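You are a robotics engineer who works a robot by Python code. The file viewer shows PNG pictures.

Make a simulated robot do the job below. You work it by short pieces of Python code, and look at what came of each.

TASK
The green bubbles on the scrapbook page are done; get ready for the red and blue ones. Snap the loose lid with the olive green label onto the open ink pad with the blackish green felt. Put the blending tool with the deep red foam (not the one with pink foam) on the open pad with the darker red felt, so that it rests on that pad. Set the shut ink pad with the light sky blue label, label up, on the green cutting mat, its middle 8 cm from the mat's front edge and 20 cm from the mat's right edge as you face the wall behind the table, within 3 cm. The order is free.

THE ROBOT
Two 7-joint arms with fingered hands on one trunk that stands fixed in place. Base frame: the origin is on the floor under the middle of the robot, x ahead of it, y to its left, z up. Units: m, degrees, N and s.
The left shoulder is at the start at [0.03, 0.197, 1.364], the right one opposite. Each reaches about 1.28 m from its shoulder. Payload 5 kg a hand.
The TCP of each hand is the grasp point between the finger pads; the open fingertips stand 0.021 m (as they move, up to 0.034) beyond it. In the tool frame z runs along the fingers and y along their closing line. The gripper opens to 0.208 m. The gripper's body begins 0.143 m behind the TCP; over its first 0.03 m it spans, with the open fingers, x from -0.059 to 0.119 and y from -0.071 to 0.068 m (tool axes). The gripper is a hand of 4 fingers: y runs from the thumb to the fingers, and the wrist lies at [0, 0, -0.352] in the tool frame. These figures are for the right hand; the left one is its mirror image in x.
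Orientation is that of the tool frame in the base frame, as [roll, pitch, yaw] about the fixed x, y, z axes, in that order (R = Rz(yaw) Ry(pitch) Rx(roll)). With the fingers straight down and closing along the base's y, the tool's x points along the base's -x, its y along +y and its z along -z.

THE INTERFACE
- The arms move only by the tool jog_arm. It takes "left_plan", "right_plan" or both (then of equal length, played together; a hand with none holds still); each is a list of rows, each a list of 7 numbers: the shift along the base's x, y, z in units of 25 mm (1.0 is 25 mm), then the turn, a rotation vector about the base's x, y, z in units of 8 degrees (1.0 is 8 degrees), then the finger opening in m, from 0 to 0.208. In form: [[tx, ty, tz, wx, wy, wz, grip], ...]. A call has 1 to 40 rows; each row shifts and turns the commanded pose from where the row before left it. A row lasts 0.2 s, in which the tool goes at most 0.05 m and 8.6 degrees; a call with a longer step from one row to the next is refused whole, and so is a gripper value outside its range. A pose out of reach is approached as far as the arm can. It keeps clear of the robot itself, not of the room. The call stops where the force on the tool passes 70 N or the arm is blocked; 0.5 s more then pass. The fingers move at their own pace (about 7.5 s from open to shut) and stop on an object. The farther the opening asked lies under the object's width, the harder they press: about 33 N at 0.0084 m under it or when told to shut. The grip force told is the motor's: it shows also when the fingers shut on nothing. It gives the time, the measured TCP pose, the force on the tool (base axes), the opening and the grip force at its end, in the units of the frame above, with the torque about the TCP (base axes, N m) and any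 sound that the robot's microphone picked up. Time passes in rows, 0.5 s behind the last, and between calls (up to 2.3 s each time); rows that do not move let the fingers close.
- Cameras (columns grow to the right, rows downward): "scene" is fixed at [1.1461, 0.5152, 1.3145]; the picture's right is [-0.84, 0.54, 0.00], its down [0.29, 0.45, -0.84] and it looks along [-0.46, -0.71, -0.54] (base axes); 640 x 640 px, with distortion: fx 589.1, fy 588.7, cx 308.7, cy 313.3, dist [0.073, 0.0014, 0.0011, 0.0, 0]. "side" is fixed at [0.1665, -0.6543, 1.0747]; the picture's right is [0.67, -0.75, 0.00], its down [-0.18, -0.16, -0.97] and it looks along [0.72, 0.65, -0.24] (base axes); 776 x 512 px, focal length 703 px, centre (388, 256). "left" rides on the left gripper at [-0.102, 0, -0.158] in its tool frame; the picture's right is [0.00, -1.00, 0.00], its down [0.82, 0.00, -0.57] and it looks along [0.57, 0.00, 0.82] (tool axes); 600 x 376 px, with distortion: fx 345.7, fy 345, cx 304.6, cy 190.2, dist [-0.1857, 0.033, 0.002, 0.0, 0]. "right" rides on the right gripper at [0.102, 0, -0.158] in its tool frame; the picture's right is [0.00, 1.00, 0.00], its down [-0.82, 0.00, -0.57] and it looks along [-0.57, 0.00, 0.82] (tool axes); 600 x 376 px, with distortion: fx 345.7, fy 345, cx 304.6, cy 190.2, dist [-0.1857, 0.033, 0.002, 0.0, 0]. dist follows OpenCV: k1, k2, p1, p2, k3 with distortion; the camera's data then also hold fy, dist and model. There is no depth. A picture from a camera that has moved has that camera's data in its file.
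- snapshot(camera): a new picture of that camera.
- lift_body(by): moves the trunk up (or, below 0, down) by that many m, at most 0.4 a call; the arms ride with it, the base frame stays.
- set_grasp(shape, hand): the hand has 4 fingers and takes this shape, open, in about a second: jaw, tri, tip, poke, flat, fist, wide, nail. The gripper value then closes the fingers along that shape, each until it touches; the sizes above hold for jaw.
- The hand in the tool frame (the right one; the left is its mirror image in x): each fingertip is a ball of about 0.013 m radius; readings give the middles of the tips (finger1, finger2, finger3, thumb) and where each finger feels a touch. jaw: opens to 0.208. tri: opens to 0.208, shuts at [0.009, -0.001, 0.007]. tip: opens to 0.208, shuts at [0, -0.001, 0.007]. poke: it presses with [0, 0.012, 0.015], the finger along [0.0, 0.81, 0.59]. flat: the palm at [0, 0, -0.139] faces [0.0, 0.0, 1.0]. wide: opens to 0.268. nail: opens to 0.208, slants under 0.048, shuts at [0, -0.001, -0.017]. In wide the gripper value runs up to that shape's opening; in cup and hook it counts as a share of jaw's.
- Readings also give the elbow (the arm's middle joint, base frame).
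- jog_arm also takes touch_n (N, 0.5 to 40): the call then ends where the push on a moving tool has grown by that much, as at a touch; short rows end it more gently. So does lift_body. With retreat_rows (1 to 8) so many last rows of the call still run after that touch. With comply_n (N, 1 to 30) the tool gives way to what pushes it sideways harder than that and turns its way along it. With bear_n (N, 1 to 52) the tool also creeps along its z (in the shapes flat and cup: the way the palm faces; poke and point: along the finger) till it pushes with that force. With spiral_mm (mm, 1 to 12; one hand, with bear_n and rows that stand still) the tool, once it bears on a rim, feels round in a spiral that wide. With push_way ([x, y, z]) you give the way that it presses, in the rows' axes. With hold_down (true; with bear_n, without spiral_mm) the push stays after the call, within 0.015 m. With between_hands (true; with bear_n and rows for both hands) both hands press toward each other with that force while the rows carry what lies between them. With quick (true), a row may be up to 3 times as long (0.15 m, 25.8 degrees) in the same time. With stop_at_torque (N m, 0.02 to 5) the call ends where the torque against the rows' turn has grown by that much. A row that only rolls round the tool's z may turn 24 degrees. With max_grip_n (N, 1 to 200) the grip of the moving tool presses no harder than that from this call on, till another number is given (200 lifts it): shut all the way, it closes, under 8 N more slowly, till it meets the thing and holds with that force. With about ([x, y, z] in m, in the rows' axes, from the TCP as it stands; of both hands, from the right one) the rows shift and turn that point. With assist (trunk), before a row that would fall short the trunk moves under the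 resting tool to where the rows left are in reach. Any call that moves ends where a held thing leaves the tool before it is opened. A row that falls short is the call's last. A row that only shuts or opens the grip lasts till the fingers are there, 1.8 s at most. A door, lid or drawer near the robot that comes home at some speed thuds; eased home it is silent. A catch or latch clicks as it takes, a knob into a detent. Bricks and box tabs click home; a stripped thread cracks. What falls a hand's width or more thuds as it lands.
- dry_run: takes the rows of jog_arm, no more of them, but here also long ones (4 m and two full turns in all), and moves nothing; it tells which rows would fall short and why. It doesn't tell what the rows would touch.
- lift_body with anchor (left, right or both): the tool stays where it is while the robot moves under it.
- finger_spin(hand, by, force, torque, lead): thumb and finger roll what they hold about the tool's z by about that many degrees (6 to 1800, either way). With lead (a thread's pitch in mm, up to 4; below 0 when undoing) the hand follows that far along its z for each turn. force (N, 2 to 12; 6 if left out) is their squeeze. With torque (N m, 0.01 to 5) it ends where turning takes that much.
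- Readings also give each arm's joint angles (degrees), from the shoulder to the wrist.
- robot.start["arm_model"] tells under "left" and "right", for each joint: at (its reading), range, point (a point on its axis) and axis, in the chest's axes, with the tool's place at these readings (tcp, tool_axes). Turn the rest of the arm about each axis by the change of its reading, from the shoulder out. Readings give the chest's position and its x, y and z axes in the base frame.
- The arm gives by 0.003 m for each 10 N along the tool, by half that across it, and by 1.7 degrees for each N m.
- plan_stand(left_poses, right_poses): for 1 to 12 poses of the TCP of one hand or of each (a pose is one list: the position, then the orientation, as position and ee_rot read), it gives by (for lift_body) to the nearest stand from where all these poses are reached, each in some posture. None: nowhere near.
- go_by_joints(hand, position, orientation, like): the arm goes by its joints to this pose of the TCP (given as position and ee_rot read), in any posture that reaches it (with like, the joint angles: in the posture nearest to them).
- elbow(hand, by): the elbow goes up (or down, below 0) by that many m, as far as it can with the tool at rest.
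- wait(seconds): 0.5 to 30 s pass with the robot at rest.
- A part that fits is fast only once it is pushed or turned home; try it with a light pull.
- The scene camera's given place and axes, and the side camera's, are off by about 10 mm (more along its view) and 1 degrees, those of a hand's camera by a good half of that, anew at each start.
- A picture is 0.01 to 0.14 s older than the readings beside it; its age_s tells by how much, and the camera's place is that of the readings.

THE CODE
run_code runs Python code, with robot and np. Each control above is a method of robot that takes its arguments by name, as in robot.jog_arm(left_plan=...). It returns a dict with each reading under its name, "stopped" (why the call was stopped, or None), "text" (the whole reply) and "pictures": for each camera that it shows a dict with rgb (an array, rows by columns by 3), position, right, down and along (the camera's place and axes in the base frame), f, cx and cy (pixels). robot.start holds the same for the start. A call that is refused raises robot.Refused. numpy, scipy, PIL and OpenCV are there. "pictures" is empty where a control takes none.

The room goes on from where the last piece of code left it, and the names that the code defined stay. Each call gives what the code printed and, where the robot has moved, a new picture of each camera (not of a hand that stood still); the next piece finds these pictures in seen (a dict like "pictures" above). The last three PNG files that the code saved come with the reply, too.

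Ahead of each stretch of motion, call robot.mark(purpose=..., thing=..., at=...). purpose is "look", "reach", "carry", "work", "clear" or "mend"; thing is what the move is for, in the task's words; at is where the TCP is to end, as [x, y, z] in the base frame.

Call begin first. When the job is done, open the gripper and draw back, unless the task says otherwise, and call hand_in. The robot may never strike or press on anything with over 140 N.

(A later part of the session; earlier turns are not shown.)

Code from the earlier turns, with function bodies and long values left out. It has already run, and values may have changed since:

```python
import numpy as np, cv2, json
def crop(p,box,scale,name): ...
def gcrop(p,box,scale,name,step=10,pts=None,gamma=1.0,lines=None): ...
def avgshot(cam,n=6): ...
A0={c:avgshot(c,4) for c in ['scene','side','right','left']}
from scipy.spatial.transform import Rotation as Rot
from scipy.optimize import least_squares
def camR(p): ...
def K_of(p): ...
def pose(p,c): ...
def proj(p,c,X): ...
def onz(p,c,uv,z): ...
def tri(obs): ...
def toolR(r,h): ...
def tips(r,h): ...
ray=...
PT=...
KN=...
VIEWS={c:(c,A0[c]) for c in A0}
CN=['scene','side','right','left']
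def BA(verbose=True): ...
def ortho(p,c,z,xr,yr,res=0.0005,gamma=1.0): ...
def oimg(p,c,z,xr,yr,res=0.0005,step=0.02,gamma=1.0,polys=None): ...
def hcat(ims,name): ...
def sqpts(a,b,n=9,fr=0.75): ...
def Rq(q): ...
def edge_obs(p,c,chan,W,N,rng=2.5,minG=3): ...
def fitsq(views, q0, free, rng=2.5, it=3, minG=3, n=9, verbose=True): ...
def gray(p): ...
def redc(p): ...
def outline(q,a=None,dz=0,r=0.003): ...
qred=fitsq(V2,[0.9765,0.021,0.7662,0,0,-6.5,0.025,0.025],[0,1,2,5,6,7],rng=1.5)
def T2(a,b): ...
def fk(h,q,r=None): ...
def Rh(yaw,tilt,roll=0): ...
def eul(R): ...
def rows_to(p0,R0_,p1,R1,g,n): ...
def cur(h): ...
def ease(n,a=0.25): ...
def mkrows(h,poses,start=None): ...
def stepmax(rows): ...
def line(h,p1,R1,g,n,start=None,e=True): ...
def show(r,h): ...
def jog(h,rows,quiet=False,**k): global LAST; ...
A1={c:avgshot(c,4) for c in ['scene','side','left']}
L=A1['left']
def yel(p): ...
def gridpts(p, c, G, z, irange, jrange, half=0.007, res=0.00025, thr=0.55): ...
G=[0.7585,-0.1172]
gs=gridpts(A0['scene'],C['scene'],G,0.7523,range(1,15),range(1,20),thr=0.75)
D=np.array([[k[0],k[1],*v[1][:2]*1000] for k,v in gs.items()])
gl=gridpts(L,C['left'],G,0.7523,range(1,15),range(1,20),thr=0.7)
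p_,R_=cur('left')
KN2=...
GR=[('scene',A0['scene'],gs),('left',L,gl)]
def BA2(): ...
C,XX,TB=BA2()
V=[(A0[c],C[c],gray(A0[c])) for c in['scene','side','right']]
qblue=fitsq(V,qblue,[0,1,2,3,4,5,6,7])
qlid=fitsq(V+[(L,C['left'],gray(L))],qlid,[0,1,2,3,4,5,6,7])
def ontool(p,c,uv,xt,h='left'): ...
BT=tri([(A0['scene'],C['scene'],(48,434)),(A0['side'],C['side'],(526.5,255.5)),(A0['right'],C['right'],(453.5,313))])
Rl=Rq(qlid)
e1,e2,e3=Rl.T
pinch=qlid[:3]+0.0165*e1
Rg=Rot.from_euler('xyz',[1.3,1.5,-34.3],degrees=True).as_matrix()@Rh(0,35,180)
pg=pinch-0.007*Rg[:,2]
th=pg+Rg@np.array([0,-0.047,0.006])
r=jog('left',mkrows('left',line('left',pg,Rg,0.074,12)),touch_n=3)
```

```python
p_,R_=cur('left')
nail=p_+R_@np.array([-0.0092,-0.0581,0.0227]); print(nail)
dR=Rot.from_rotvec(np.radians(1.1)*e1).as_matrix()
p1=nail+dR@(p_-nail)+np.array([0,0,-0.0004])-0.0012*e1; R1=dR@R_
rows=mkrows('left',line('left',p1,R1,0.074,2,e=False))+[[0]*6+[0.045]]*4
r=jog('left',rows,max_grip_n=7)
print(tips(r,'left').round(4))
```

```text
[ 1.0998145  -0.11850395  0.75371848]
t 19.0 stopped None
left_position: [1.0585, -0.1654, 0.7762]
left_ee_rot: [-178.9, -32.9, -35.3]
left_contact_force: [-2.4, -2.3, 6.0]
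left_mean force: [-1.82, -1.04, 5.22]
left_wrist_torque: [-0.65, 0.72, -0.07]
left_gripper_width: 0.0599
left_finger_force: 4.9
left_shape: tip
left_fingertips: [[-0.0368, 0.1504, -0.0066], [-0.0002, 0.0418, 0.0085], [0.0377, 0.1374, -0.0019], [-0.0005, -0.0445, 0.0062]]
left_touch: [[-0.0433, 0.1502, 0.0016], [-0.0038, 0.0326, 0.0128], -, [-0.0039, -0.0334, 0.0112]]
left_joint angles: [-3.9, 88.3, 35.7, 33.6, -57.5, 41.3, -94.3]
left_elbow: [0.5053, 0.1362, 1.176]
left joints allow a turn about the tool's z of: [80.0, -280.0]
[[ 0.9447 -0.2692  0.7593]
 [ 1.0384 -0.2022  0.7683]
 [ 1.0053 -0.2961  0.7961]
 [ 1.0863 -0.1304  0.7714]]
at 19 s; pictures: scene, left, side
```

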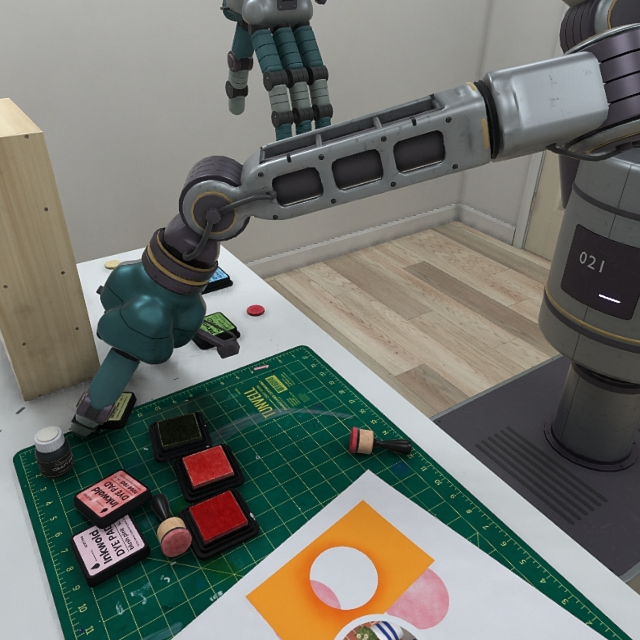

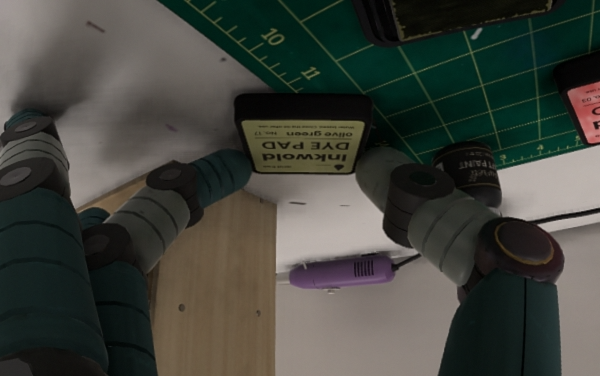

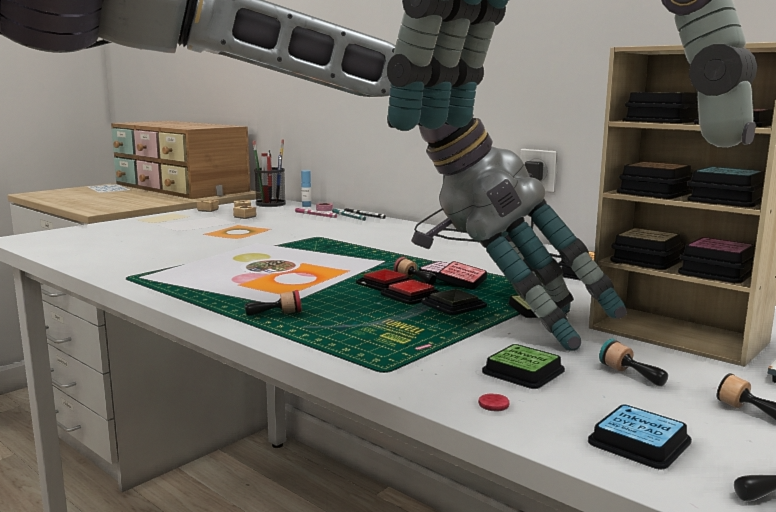

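```python
r=robot.wait(seconds=0.5); LAST=r; show(r,'left'); print(tips(r,'left').round(4))
L=robot.snapshot(camera='left')['pictures']['left']
q=fitsq([(L,C['left'],gray(L))],qlid,[0,1,2,3,4,5],rng=4)
gcrop(L,(150,50,470,250),4,'a.png',lines=[proj(L,C['left'],outline(q))],gamma=0.6)
```

```text
t 19.5 stopped None
left_position: [1.0583, -0.1653, 0.7754]
left_ee_rot: [-178.6, -33.1, -35.2]
left_contact_force: [-0.5, 0.0, 5.8]
left_mean force: [-1.39, -0.9, 5.95]
left_wrist_torque: [-0.55, 0.63, -0.05]
left_gripper_width: 0.0598
left_finger_force: 4.7
left_shape: tip
left_fingertips: [[-0.0367, 0.1516, -0.0089], [-0.0002, 0.0418, 0.0085], [0.0374, 0.1387, -0.0032], [-0.0006, -0.0445, 0.0049]]
left_touch: [[-0.0433, 0.152, 0.0001], [-0.0032, 0.0325, 0.0135], -, [-0.0043, -0.0329, 0.0116]]
left_joint angles: [-4.0, 88.2, 35.4, 33.7, -57.7, 41.0, -93.9]
left_elbow: [0.5053, 0.1362, 1.176]
[[ 0.9434 -0.27    0.7597]
 [ 1.0384 -0.2022  0.7673]
 [ 1.004  -0.2968  0.7957]
 [ 1.0853 -0.1298  0.7719]]
n [34] rms 0.19 [1.0455, -0.1522, 0.7681, 1.8353, 2.8612, -34.2525, 0.0291, 0.0292]
at 20 s; pictures: scene, side, a.png
```

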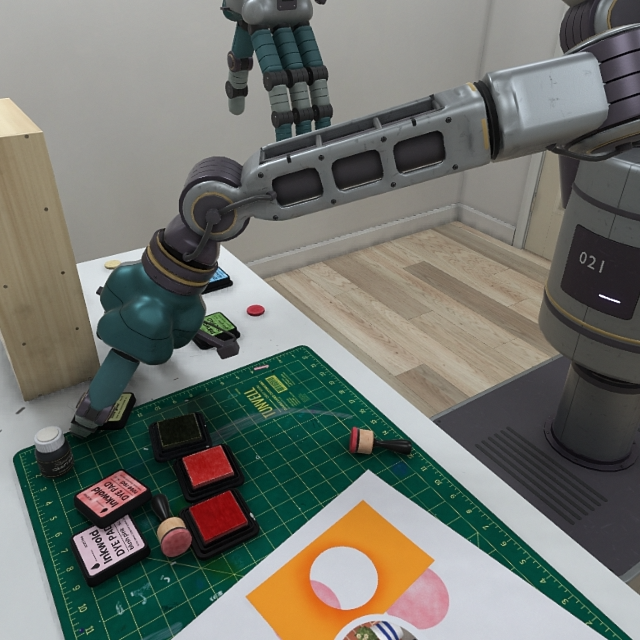

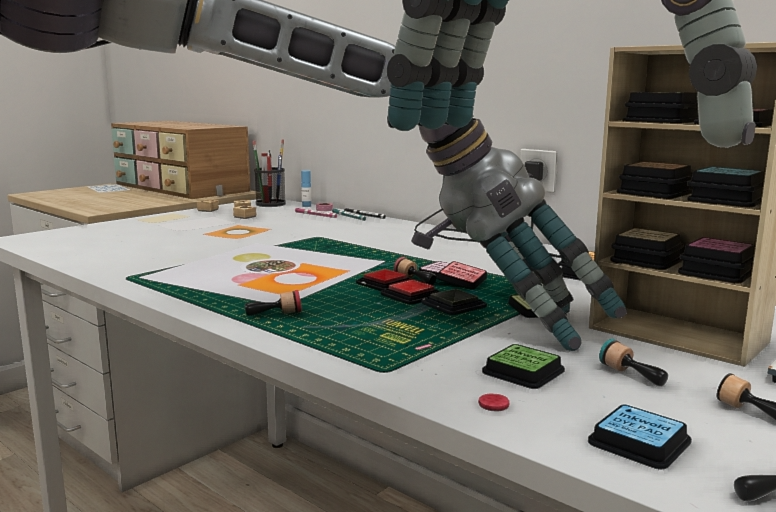

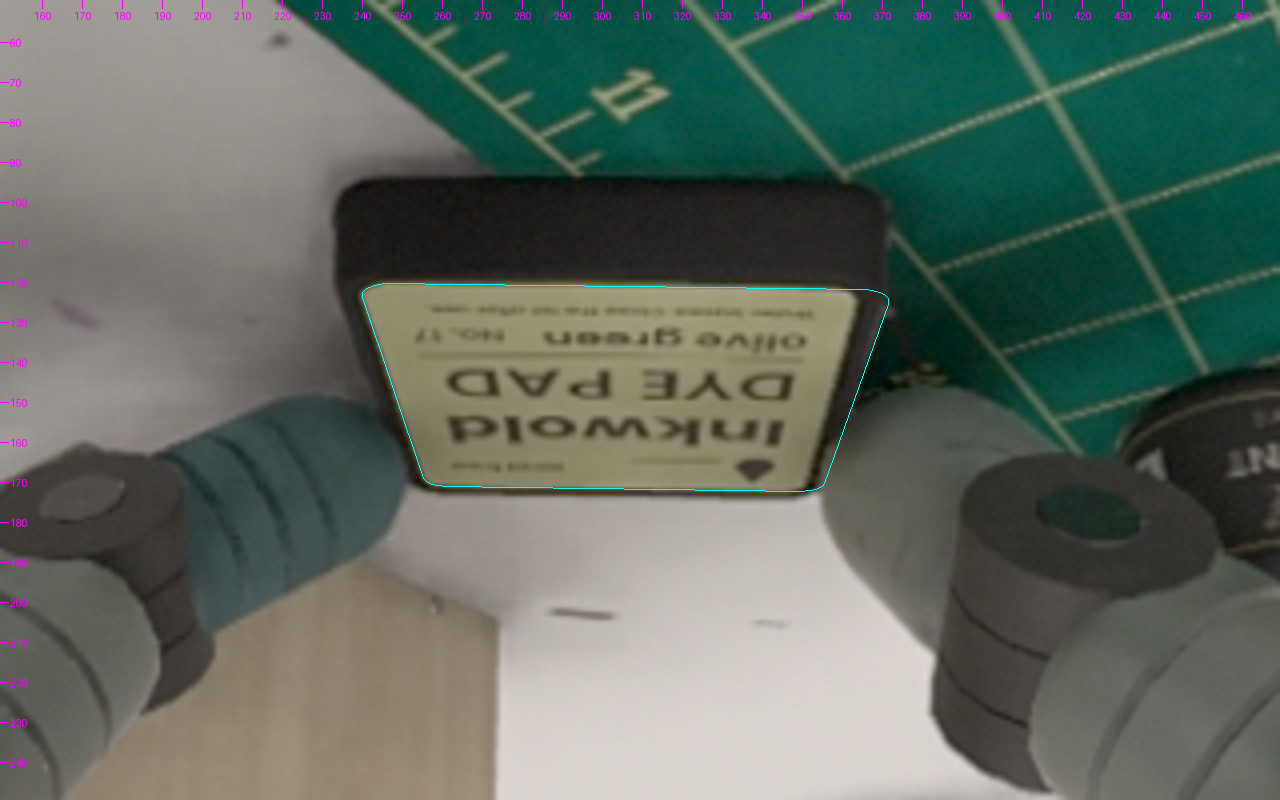

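```python
q=fitsq([(L,C['left'],gray(L))],qlid,[0,1,2,3,4,5],rng=9)
def inhand(q,h='left'):
    p_,R_=cur(h); return R_.T@(q[:3]-p_),R_.T@Rq(q)
def fromhand(ih,h='left',ab=(0.0291,0.0292)):
    p_,R_=cur(h); return np.r_[p_+R_@ih[0],eul(R_@ih[1]),ab]
IH=inhand(q); print(IH[0],eul(IH[1]))
p_,R_=cur('left')
robot.mark(purpose="carry",thing="loose lid with the olive green label",at=[0.993,-0.06,0.785])
r=jog('left',mkrows('left',line('left',p_+np.array([-0.008,0.002,0.03]),R_,0.045,7)))
L=robot.snapshot(camera='left')['pictures']['left']
q=fitsq([(L,C['left'],gray(L))],fromhand(IH),[0,1,2,3,4,5],rng=7)
IH2=inhand(q); print(IH2[0],eul(IH2[1]))
gcrop(L,(150,50,470,250),4,'a.png',lines=[proj(L,C['left'],outline(q))],gamma=0.6)
```

```text
n [36] rms 0.09 [1.0518, -0.1584, 0.7631, 2.0395, 1.2641, -33.8251, 0.0291, 0.0292]
[-0.0145069  -0.00175447  0.00532167] [-178.74688076158904, -34.38218757098583, -0.7077304694474922]
t 21.3 stopped None
left_position: [1.0532, -0.1605, 0.803]
left_ee_rot: [-176.9, -33.2, -36.2]
left_contact_force: [0.0, 1.2, -0.2]
left_wrist_torque: [-0.02, 0.06, 0.01]
left_gripper_width: 0.0595
left_finger_force: 5.7
left_shape: tip
left_fingertips: [[-0.0371, 0.1486, -0.0068], [-0.0002, 0.0418, 0.0085], [0.0374, 0.1387, -0.0032], [-0.0006, -0.0445, 0.0049]]
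left_touch: [-, [-0.0033, 0.0326, 0.0127], -, [-0.0042, -0.0325, 0.0108]]
left_joint angles: [-3.7, 83.3, 32.6, 41.2, -59.3, 39.2, -88.7]
left_elbow: [0.5042, 0.1534, 1.2109]
left joints allow a turn about the tool's z of: [80.0, -290.0]
n [36] rms 0.10 [1.045, -0.1525, 0.7903, 3.5207, -0.9616, -33.8521, 0.0291, 0.0292]
[-0.01646946 -0.00137766  0.0045278 ] [-178.62427221925836, -32.30447394302502, -0.8187733189444542]
at 21 s; pictures: scene, left, side, a.png
```

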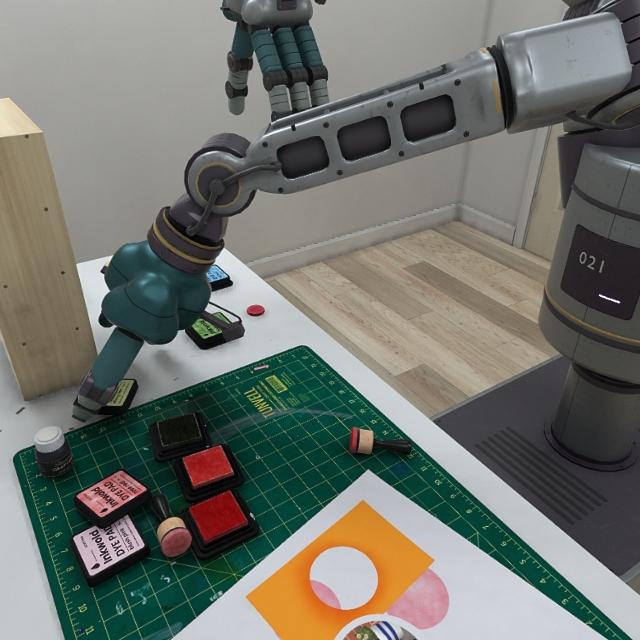

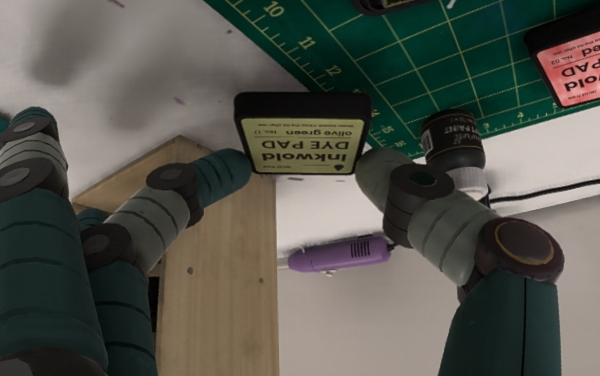

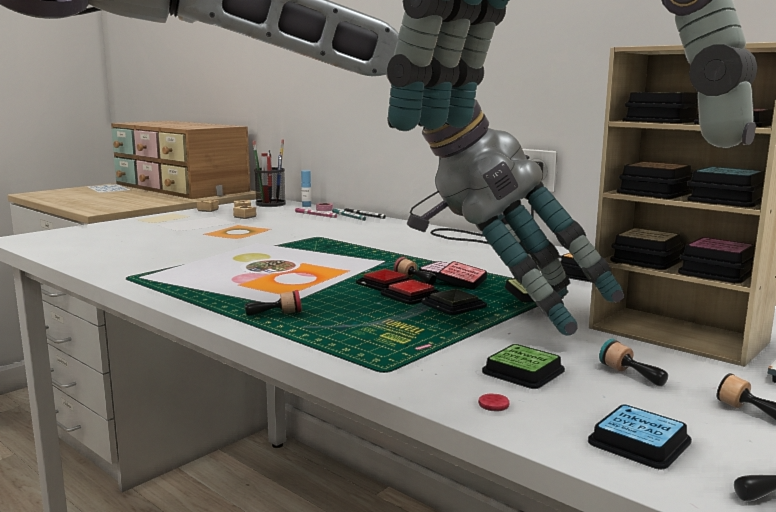

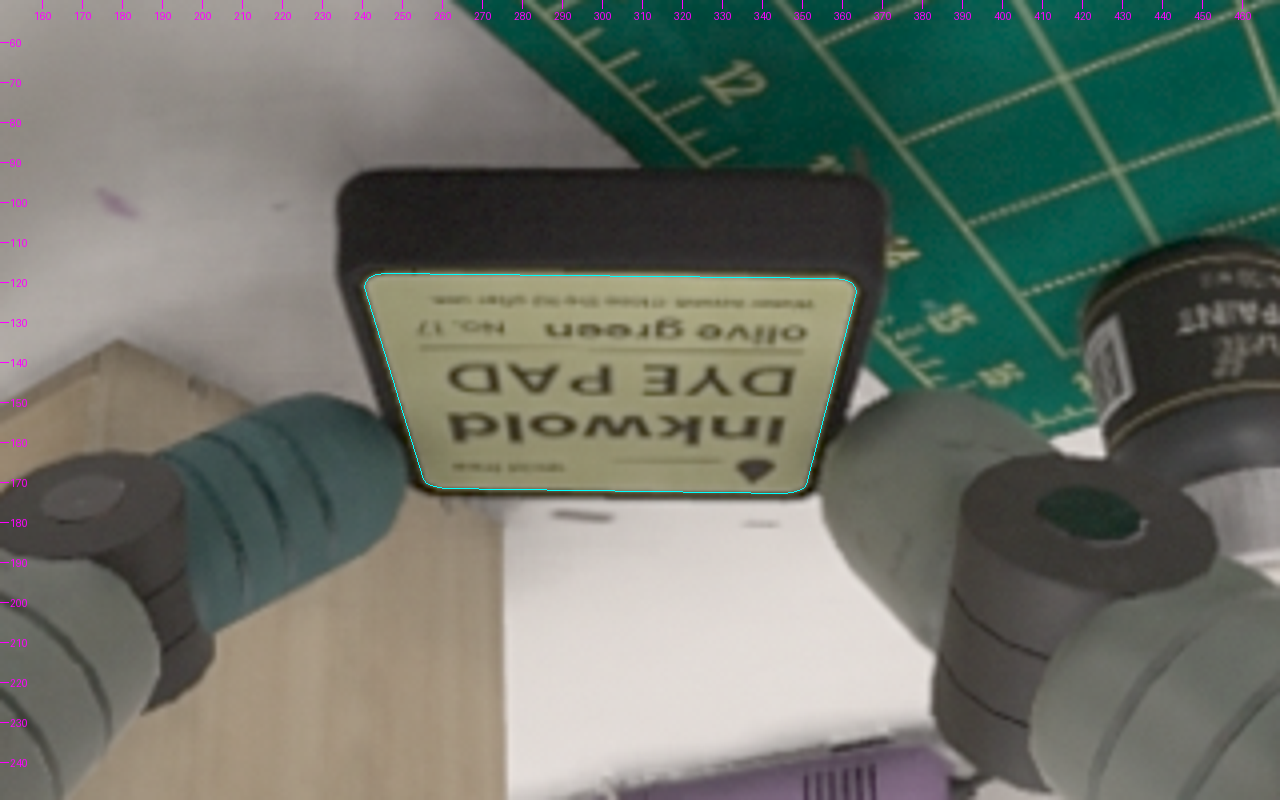

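```python
L=robot.snapshot(camera='left')['pictures']['left']
q=fitsq([(L,C['left'],gray(L))],q,[0,1,2,3,4,5],rng=7)
IH=inhand(q); print(IH[0],eul(IH[1]))
V2=[(A0[c],C[c],redc(A0[c])) for c in['scene','side']]
qred=fitsq(V2,qred,[0,1,2,5,6,7],rng=1.5); ZF=qred[2]
CS=dict(green=[(156.6,421.7),(193.6,412.6),(200.6,436.2),(162.3,446)],red=[(181.6,457.6),(220.3,444.6),(232.8,470.8),(193,485.2)],dark=[(188.8,508.2),(229.4,489.7),(247.2,520.7),(205,541.3)])
PC={}
for nm,cs in CS.items():
    W=np.array([onz(A0['scene'],C['scene'],u,ZF) for u in cs]); d=np.roll(W,-1,0)-W
    PC[nm]=(W.mean(0),(np.degrees(np.arctan2(d[:,1],d[:,0]))%90-90).mean()); print(nm,PC[nm])
def hand_for(pl,yaw,IH,roll=0,pitch=0):
    Rw=Rot.from_euler('xyz',[roll,pitch,yaw],degrees=True).as_matrix()@IH[1].T
    return np.array(pl)-Rw@IH[0],Rw
p1,R1=hand_for([*PC['green'][0][:2],0.80],PC['green'][1],IH)
poses=line('left',p1,R1,0.045,9)
poses=[(p+np.array([0,0,0.008])*np.sin(np.pi*s),R,g) for (p,R,g),s in zip(poses,ease(9))]
if abs(eul(IH[1])[1]+32.3)<6:
    r=jog('left',mkrows('left',poses))
    A2={c:avgshot(c,3) for c in ['scene','side','left']}; L=A2['left']
    q=fitsq([(L,C['left'],gray(L))],fromhand(IH),[0,1,2,3,4,5],rng=7)
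    IH=inhand(q); print(IH[0],eul(IH[1]))
    qg=np.r_[PC['green'][0],0,0,PC['green'][1],0.025,0.025]
    gcrop(L,(180,0,420,200),5,'a.png',lines=[proj(L,C['left'],outline(q)),proj(L,C['left'],outline(qg,r=0.0005))],gamma=0.5)
```

```text
n [36] rms 0.11 [1.045, -0.1525, 0.7903, 3.5231, -0.9581, -33.869, 0.0291, 0.0292]
[-0.01647944 -0.0013795   0.00451329] [-178.6328619741919, -32.30732646132238, -0.7986352945707085]
n [36, 36] rms 0.22 [0.9767, 0.0222, 0.7673, 0.0, 0.0, -6.825, 0.0255, 0.0254]
green (array([ 0.98255545, -0.05595366,  0.7673481 ]), np.float64(-12.159783447512432))
red (array([0.97657697, 0.02217621, 0.7673481 ]), np.float64(-6.822394556465383))
dark (array([0.99747856, 0.09781804, 0.7673481 ]), np.float64(-2.1994570963173956))
t 23.0 stopped stopped in row 7 (left hand): the held thing left the tool; the commanded pose is now the measured one
left_position: [1.0055, -0.0825, 0.8158]
left_ee_rot: [179.4, -33.1, -17.2]
left_contact_force: [-0.3, 0.4, 0.3]
left_wrist_torque: [-0.03, 0.0, -0.01]
left_gripper_width: 0.0497
left_finger_force: 3.5
left_shape: tip
left_fingertips: [[-0.0369, 0.1621, -0.0178], [0.0006, 0.0349, 0.0077], [0.0371, 0.1628, -0.0175], [-0.0004, -0.04, 0.0051]]
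left_joint angles: [-4.1, 68.8, 17.4, 65.7, -65.1, 29.3, -53.0]
left_elbow: [0.4896, 0.1984, 1.3148]
left joints allow a turn about the tool's z of: [120.0, -300.0]
stopped in row 7 (left hand): the held thing left the tool; the commanded pose is now the measured one
n [17] rms 0.60 [1.0069, -0.0825, 0.7983, 3.3912, -2.051, -14.4101, 0.0291, 0.0292]
[-0.00846593 -0.00052019  0.01537416] [-174.13300800123957, -30.969809341177875, -3.613068804633286]
at 23 s; pictures: scene, left, side, a.png
```

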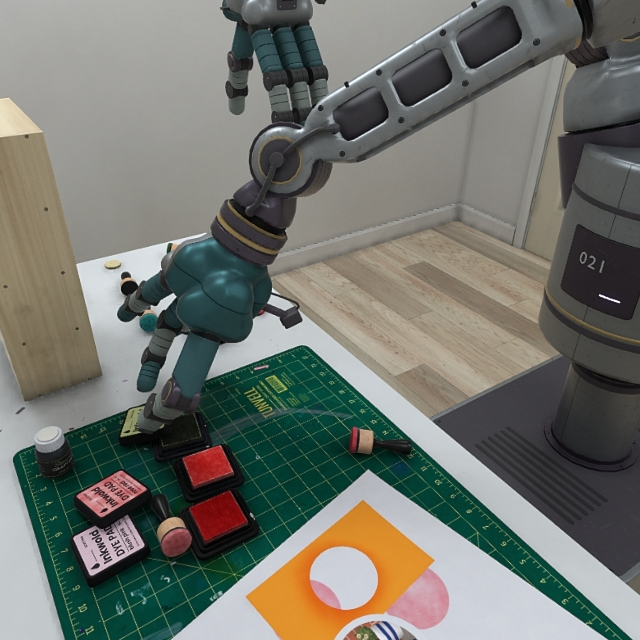

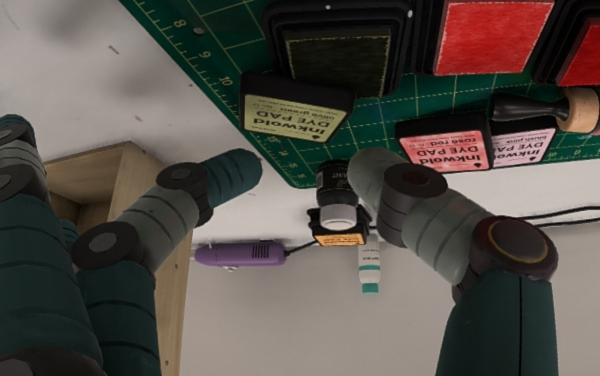

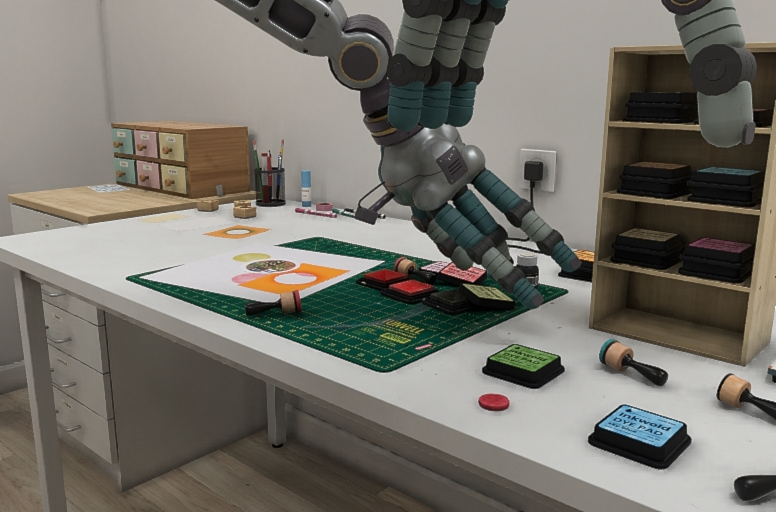

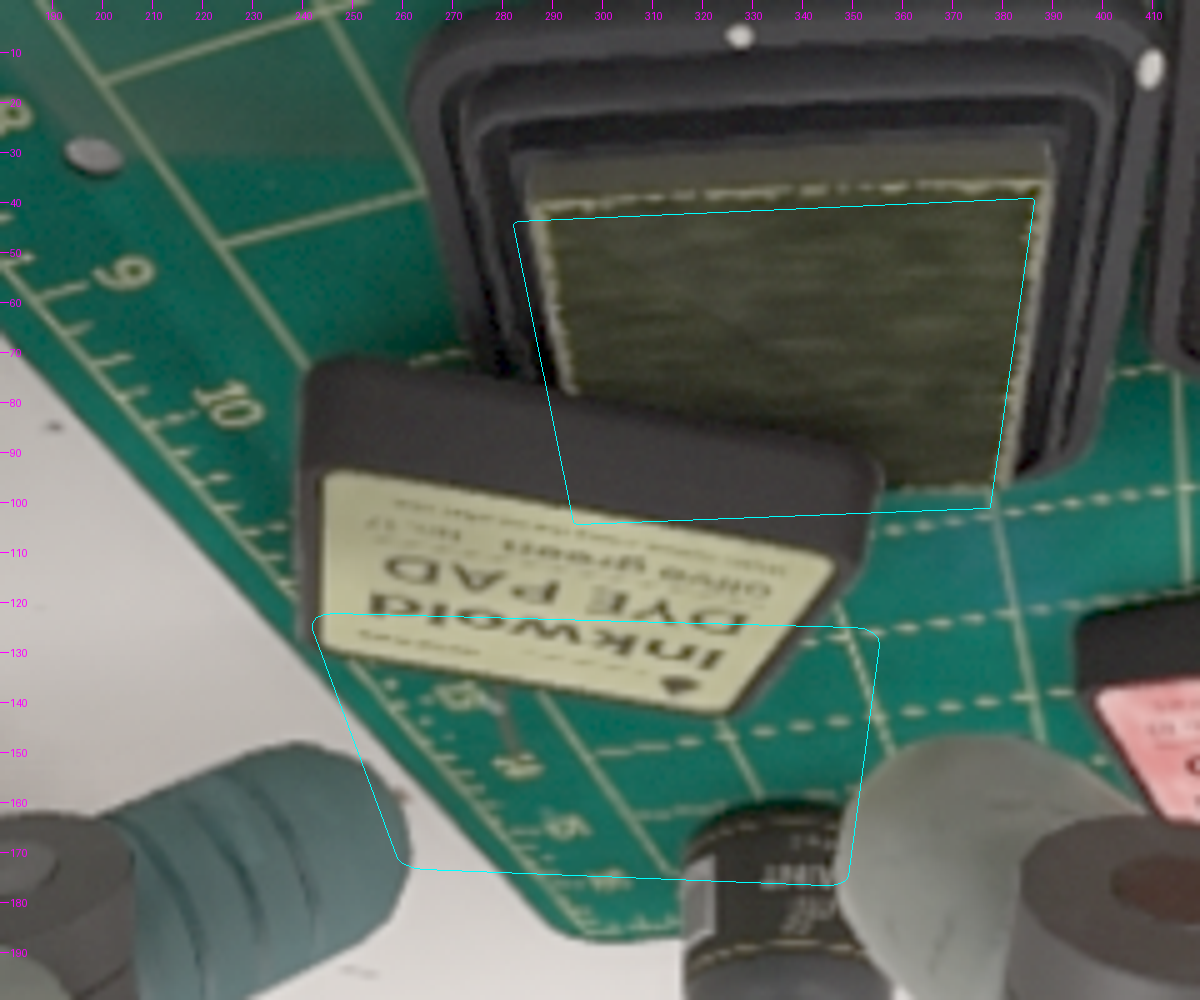

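```python
A2={c:avgshot(c,4) for c in ['scene','side','left','right']}; L=A2['left']
def refine_cam(p,c0,irange=range(1,15),jrange=range(0,20),thr=0.6,extra=[],w=1.0):
    c=c0.copy()
    for it in range(2):
        g=gridpts(p,c,[TB[1],TB[2]+0.0008],TB[3],irange,jrange,thr=thr)
        ij=np.array(list(g))*0.0254; W=np.c_[TB[1]+ij[:,0]-TB[4]*ij[:,1],TB[2]+ij[:,1]+TB[4]*ij[:,0],np.full(len(ij),TB[3])]
        U=np.array([v[0] for v in g.values()])
        if extra: W=np.r_[W,[e[0] for e in extra]]; U=np.r_[U,[e[1] for e in extra]]
        s=least_squares(lambda x:np.r_[((proj(p,x,W)-U)/0.4).ravel(),w*(x-c0)/np.array([.001]*3+[.004]*3)],c,loss='soft_l1',x_scale=.001); c=s.x
    print('grid',len(g),'rms',np.sqrt(np.mean((proj(p,c,W)-U)**2)).round(2),((c-c0)[:3]*1000).round(1),np.degrees((c-c0)[3:]).round(2))
    return c
cL=refine_cam(L,C['left'],extra=[(XX['t_shelf'],(128.7,139.8)),(XX['t_purple'],(118.5,103.5)),(XX['t_brown'],(94,43))])
cor=[(243.8,93.2),(347.3,110.8),(325,142.3),(243.8,129)]
def f(x):
    q=np.r_[x,0.0291,0.0292]; P=np.array([[-1,-1,0],[-1,1,0],[1,1,0],[1,-1,0]])*0.0291
    return (proj(L,cL,P@Rq(q).T+q[:3])-cor).ravel()
s=least_squares(f,[1.03,-0.1,0.77,5,10,-30],x_scale=[.001]*3+[1]*3); print(s.x,s.cost)
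q2=fitsq([(L,cL,gray(L))],np.r_[s.x,0.0291,0.0292],[0,1,2,3,4,5],rng=3)
q2n=fitsq([(L,C['left'],gray(L))],q2,[0,1,2,3,4,5],rng=5)
gcrop(L,(60,0,420,200),4,'a.png',lines=[proj(L,cL,outline(q2)),proj(L,cL,outline(q2,0.0325,-0.0125,0.005)),proj(L,cL,outline(qg,r=0.0005))],pts=proj(L,cL,[XX[k] for k in['t_shelf','t_purple','t_brown']]),gamma=0.5)
gcrop(A2['side'],(410,260,560,330),9,'b.png',lines=[proj(A2['side'],C['side'],o) for o in[outline(q2),outline(qg,r=0.0005)]],gamma=0.6)
gcrop(A2['scene'],(100,380,230,480),9,'c.png',lines=[proj(A2['scene'],C['scene'],o) for o in[outline(q2),outline(qg,r=0.0005)]],gamma=0.6)
```

```text
grid 14 rms 5.08 [-1.7  1.5  0.8] [-0.26  0.16 -0.18]
[  1.01306471  -0.09366118   0.77370073   3.88150153  11.5749255
 -27.07619323] 0.13923428368396268
n [36] rms 0.08 [1.0149, -0.0943, 0.7725, 3.836, 11.662, -27.6578, 0.0291, 0.0292]
n [36] rms 0.08 [1.0135, -0.0926, 0.7705, 3.8957, 11.9369, -27.8692, 0.0291, 0.0292]
at 23 s; pictures: a.png, b.png, c.png
```

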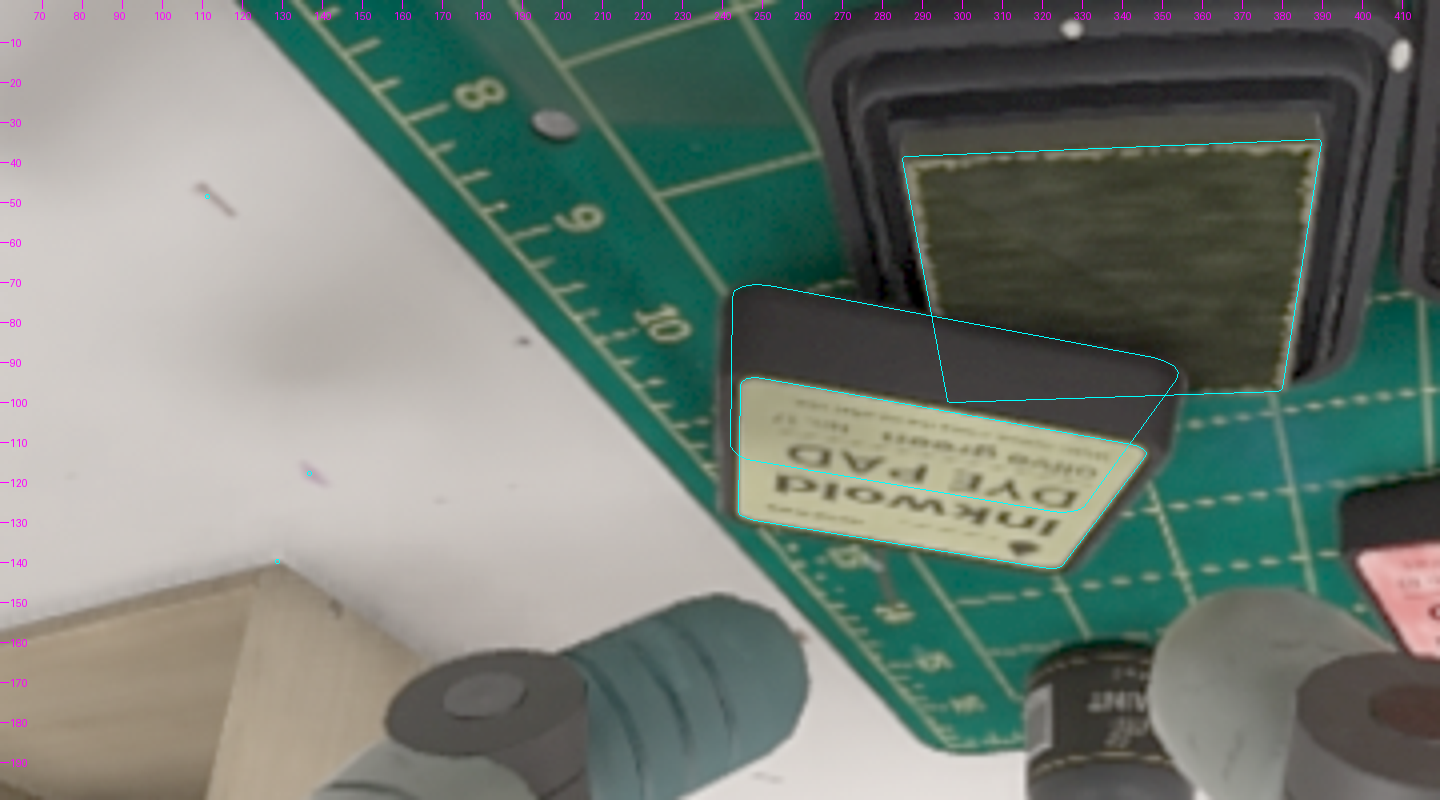

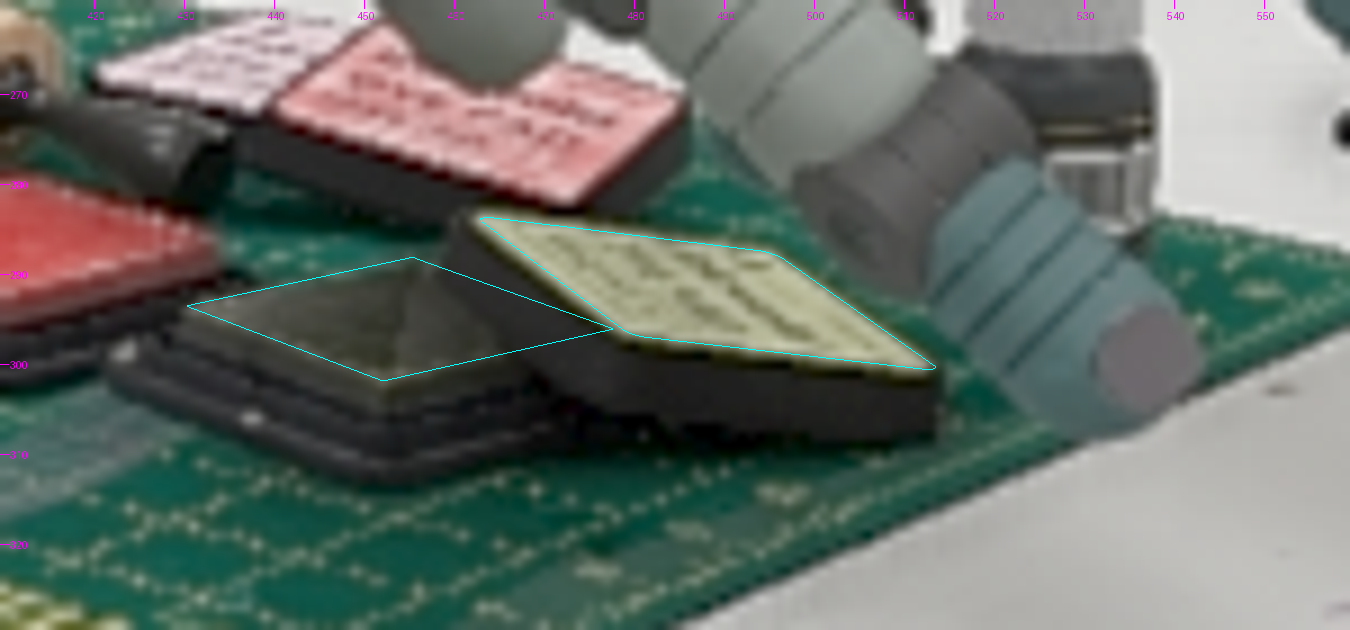

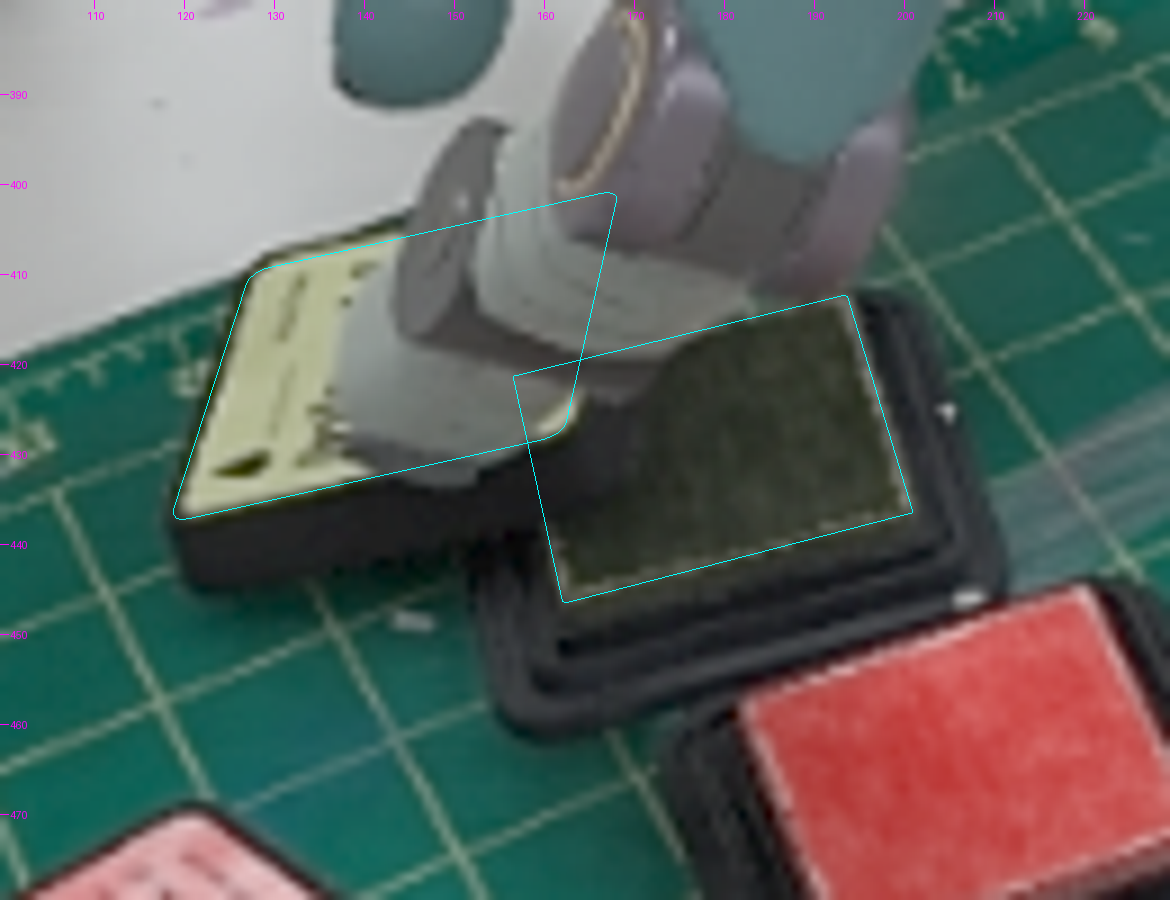

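```python
cL=refine_cam(L,C['left'],extra=[(XX['t_shelf'],(128.9,139.8)),(XX['t_purple'],(138,118)),(XX['t_brown'],(112.8,49))])
q2=fitsq([(L,cL,gray(L)),(A2['side'],C['side'],gray(A2['side']))],q2,[0,1,2,3,4,5],rng=3)
def truehand(L,cL,h='left'):
    Ra,ta=pose(L,C[h]); Rb,tb=pose(L,cL); p_,R_=cur(h); D=Rb@Ra.T
    return D@(p_-ta)+tb,D@R_
pt,Rt=truehand(L,cL); print(pt,eul(Rt),cur('left')[0])
# green pad from the hand camera's view
W=np.array([onz(L,cL,u,ZF) for u in [(286.5,40.6),(388.3,36),(380.8,97.3),(293.8,77)]]); print(W.round(4))
print('edge dirs',[np.degrees(np.arctan2(*(W[j]-W[i])[[1,0]])).round(2) for i,j in[(0,1),(1,2),(0,3)]],(W[0]+W[2])/2,np.linalg.norm(W[1]-W[0]),np.linalg.norm(W[2]-W[1]))
for a,b in [((286.5,40.6),CS['green'][1]),((388.3,36),CS['green'][2]),((380.8,97.3),CS['green'][3])]: print(tri([(L,cL,a),(A0['scene'],C['scene'],b)]))
Rl=Rq(q2); e1,e2,e3=Rl.T
Rg=Rot.from_euler('xyz',[1.0,q2[4],q2[5]],degrees=True).as_matrix()@Rh(0,35,180)
pinch=q2[:3]+0.018*e1+0.002*e3
pg=pinch-0.007*Rg[:,2]
th=pg+Rg@np.array([0,-0.047,0.006]); pg[2]+=0.7527+0.0193-th[2]
print(pg,eul(Rg))
for v in [[0,-.047,.006],[0,.045,.008],[-.0367,.1486,-.007],[.0367,.1635,-.019],[-.119,0,-.143]]:
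    w=pg+Rg@np.array(v); print(w.round(4),(Rl.T@(w-q2[:3])).round(4))
mid=pg+np.array([-0.002,0.001,0.026])
poses=line('left',mid,Rg,0.076,6,start=(pt,Rt))+line('left',pg-[0,0,0.0015],Rg,0.076,7,start=(mid,Rg))
rows=mkrows('left',poses,start=(pt,Rt))
print(robot.dry_run(left_plan=rows)['text'])
```

```text
grid 14 rms 0.2 [-0.9  2.1  0.1] [-0.15 -0.05 -0.21]
n [36, 36] rms 0.23 [1.0144, -0.0942, 0.7728, 4.108, 11.6685, -27.7532, 0.0291, 0.0292]
[ 1.00620358 -0.08385321  0.81817878] [179.14552695329613, -33.25120476992036, -17.02706967694554] [ 1.0055 -0.0825  0.8158]
[[ 0.9542 -0.0747  0.7673]
 [ 0.9643 -0.0268  0.7673]
 [ 1.0125 -0.0361  0.7673]
 [ 0.9811 -0.0803  0.7673]]
edge dirs [np.float64(78.11), np.float64(-11.01), np.float64(-11.6)] [ 0.98337939 -0.05543248  0.7673481 ] 0.049036966358101085 0.0490764091233357
[ 0.95335779 -0.074196    0.76798203]
[ 0.96377701 -0.02668027  0.76781192]
[ 1.01183109 -0.03631028  0.76815309]
[ 1.02775787 -0.1015339   0.77670533] [-178.93348888191312, -23.326122129675994, -28.37782516164952]
[ 1.0519 -0.0611  0.772 ] [ 0.0176  0.0469 -0.0005]
[ 1.0095 -0.1427  0.7686] [ 0.0187 -0.045   0.0028]
[ 0.926  -0.2156  0.7661] [-0.0199 -0.149  -0.0003]
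[ 0.974  -0.2587  0.8059] [ 0.0333 -0.161   0.0523]
[ 0.8805 -0.025   0.8609] [-0.1653  0.0029  0.0557]
every row is in reach
left fingertips at the last pose, as now bent (base frame): [[0.914, -0.225, 0.772], [1.013, -0.133, 0.765], [0.974, -0.257, 0.801], [1.048, -0.066, 0.77]]
at 23 s; pictures: scene, side
```

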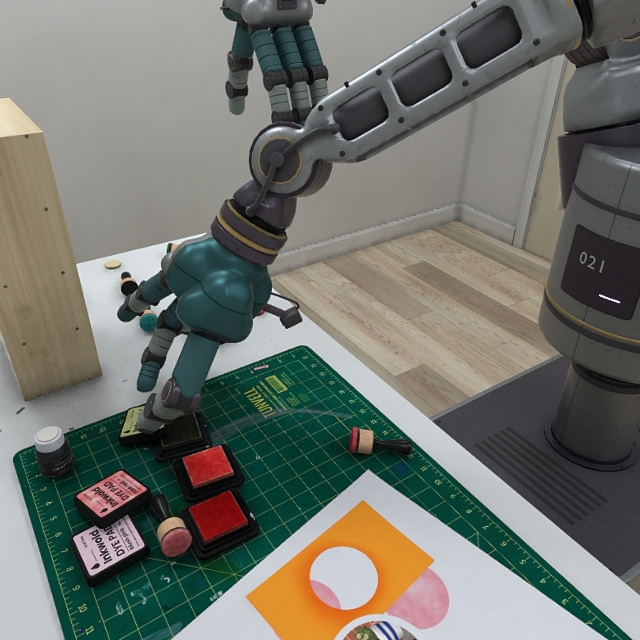

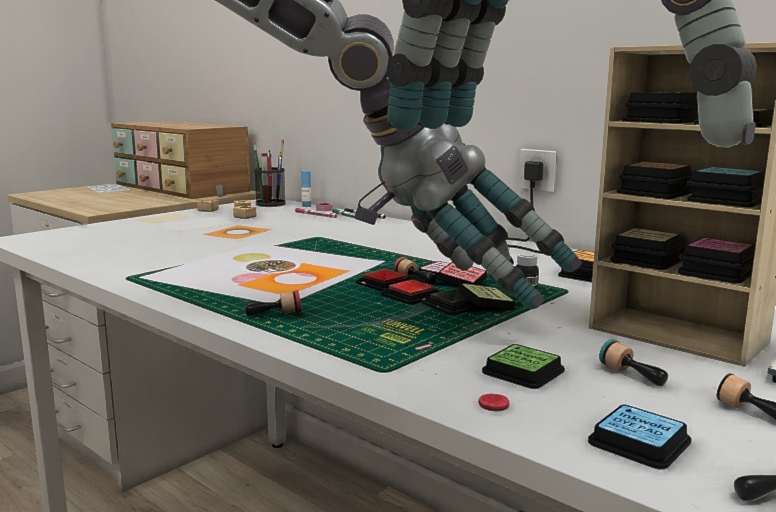

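```python
Rg=Rot.from_euler('xyz',[0.5,q2[4],q2[5]],degrees=True).as_matrix()@Rh(0,35,180)
pinch=q2[:3]+0.0175*e1+0.002*e3
pg=pinch-0.007*Rg[:,2]
th=pg+Rg@np.array([0,-0.047,0.006]); pg[2]+=0.7527+0.0193-th[2]
mid=pg+np.array([-0.002,0.001,0.026])
def bez(p0,p1,p2,Ra,Rb,g,n,rot_end=0.7):
    w=Rot.from_matrix(Rb@Ra.T).as_rotvec(); out=[]
    for s in ease(n):
        u=min(1,s/rot_end); u=np.sin(u*np.pi/2) if rot_end<1 else u
        out.append(((1-s)**3*p0+3*s*(1-s)**2*(0.7*p1+0.3*p0)+3*s*s*(1-s)*p1+s**3*p2,Rot.from_rotvec(w*u).as_matrix()@Ra,g))
    return out
poses=bez(pt,pg+[0,0,0.04],pg-[0,0,0.0005],Rt,Rg,0.074,16)
robot.mark(purpose="mend",thing="loose lid with the olive green label",at=pg.round(3).tolist())
r=jog('left',mkrows('left',poses,start=(pt,Rt)),touch_n=3)
L=avgshot('left',2); cL=refine_cam(L,C['left'])
pt,Rt=truehand(L,cL); print('true',pt,eul(Rt),'aim',pg,eul(Rg))
q=fitsq([(L,cL,gray(L))],q2,[0,1,2,3,4,5],rng=6)
for v in [[0,-.052,.006],[0,.050,.008]]:
    w=pt+Rt@np.array(v); print(w.round(4),(Rq(q).T@(w-q[:3])).round(4))
gcrop(L,(150,30,470,230),4,'a.png',lines=[proj(L,cL,outline(q))],gamma=0.6)
```

```text
t 27.0 stopped stopped in row 16 (left hand): the force on the tool changed by as much as was asked; the commanded pose now lies on the row's line, as far along as the tool got
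left_position: [1.0274, -0.1009, 0.7774]
left_ee_rot: [-179.3, -23.2, -28.4]
left_contact_force: [-0.8, 1.0, 1.0]
left_wrist_torque: [-0.03, 0.04, 0.04]
left_gripper_width: 0.074
left_finger_force: 0.1
left_shape: tip
left_fingertips: [[-0.0365, 0.1643, -0.0204], [-0.0003, 0.0484, 0.0085], [0.0358, 0.161, -0.0162], [0.0001, -0.0525, 0.0075]]
left_touch: [-, [-0.0081, 0.0489, 0.0236], -, -]
left_joint angles: [-4.1, 84.2, 30.0, 35.8, -54.1, 50.7, -87.7]
left_elbow: [0.5048, 0.1484, 1.2037]
left joints allow a turn about the tool's z of: [80.0, -270.0]
stopped in row 16 (left hand): the force on the tool changed by as much as was asked; the commanded pose now lies on the row's line, as far along as the tool got
grid 11 rms 0.12 [-0.3 -0.5 -0.1] [-0.06 -0.1  -0.02]
true [ 1.02684634 -0.10137648  0.77721418] [-179.3743561575144, -23.261089200435908, -28.450350625962788] aim [ 1.02734795 -0.10126166  0.77710752] [-179.46673116200458, -23.330125770011396, -28.065536508840193]
n [36] rms 0.09 [1.014, -0.0943, 0.7729, 3.6345, 11.7372, -27.8691, 0.0291, 0.0292]
[ 1.0535 -0.0566  0.7722] [ 0.0171  0.0518 -0.0004]
[ 1.006  -0.1469  0.7694] [ 0.0179 -0.0501  0.0033]
at 27 s; pictures: scene, left, side, a.png
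```

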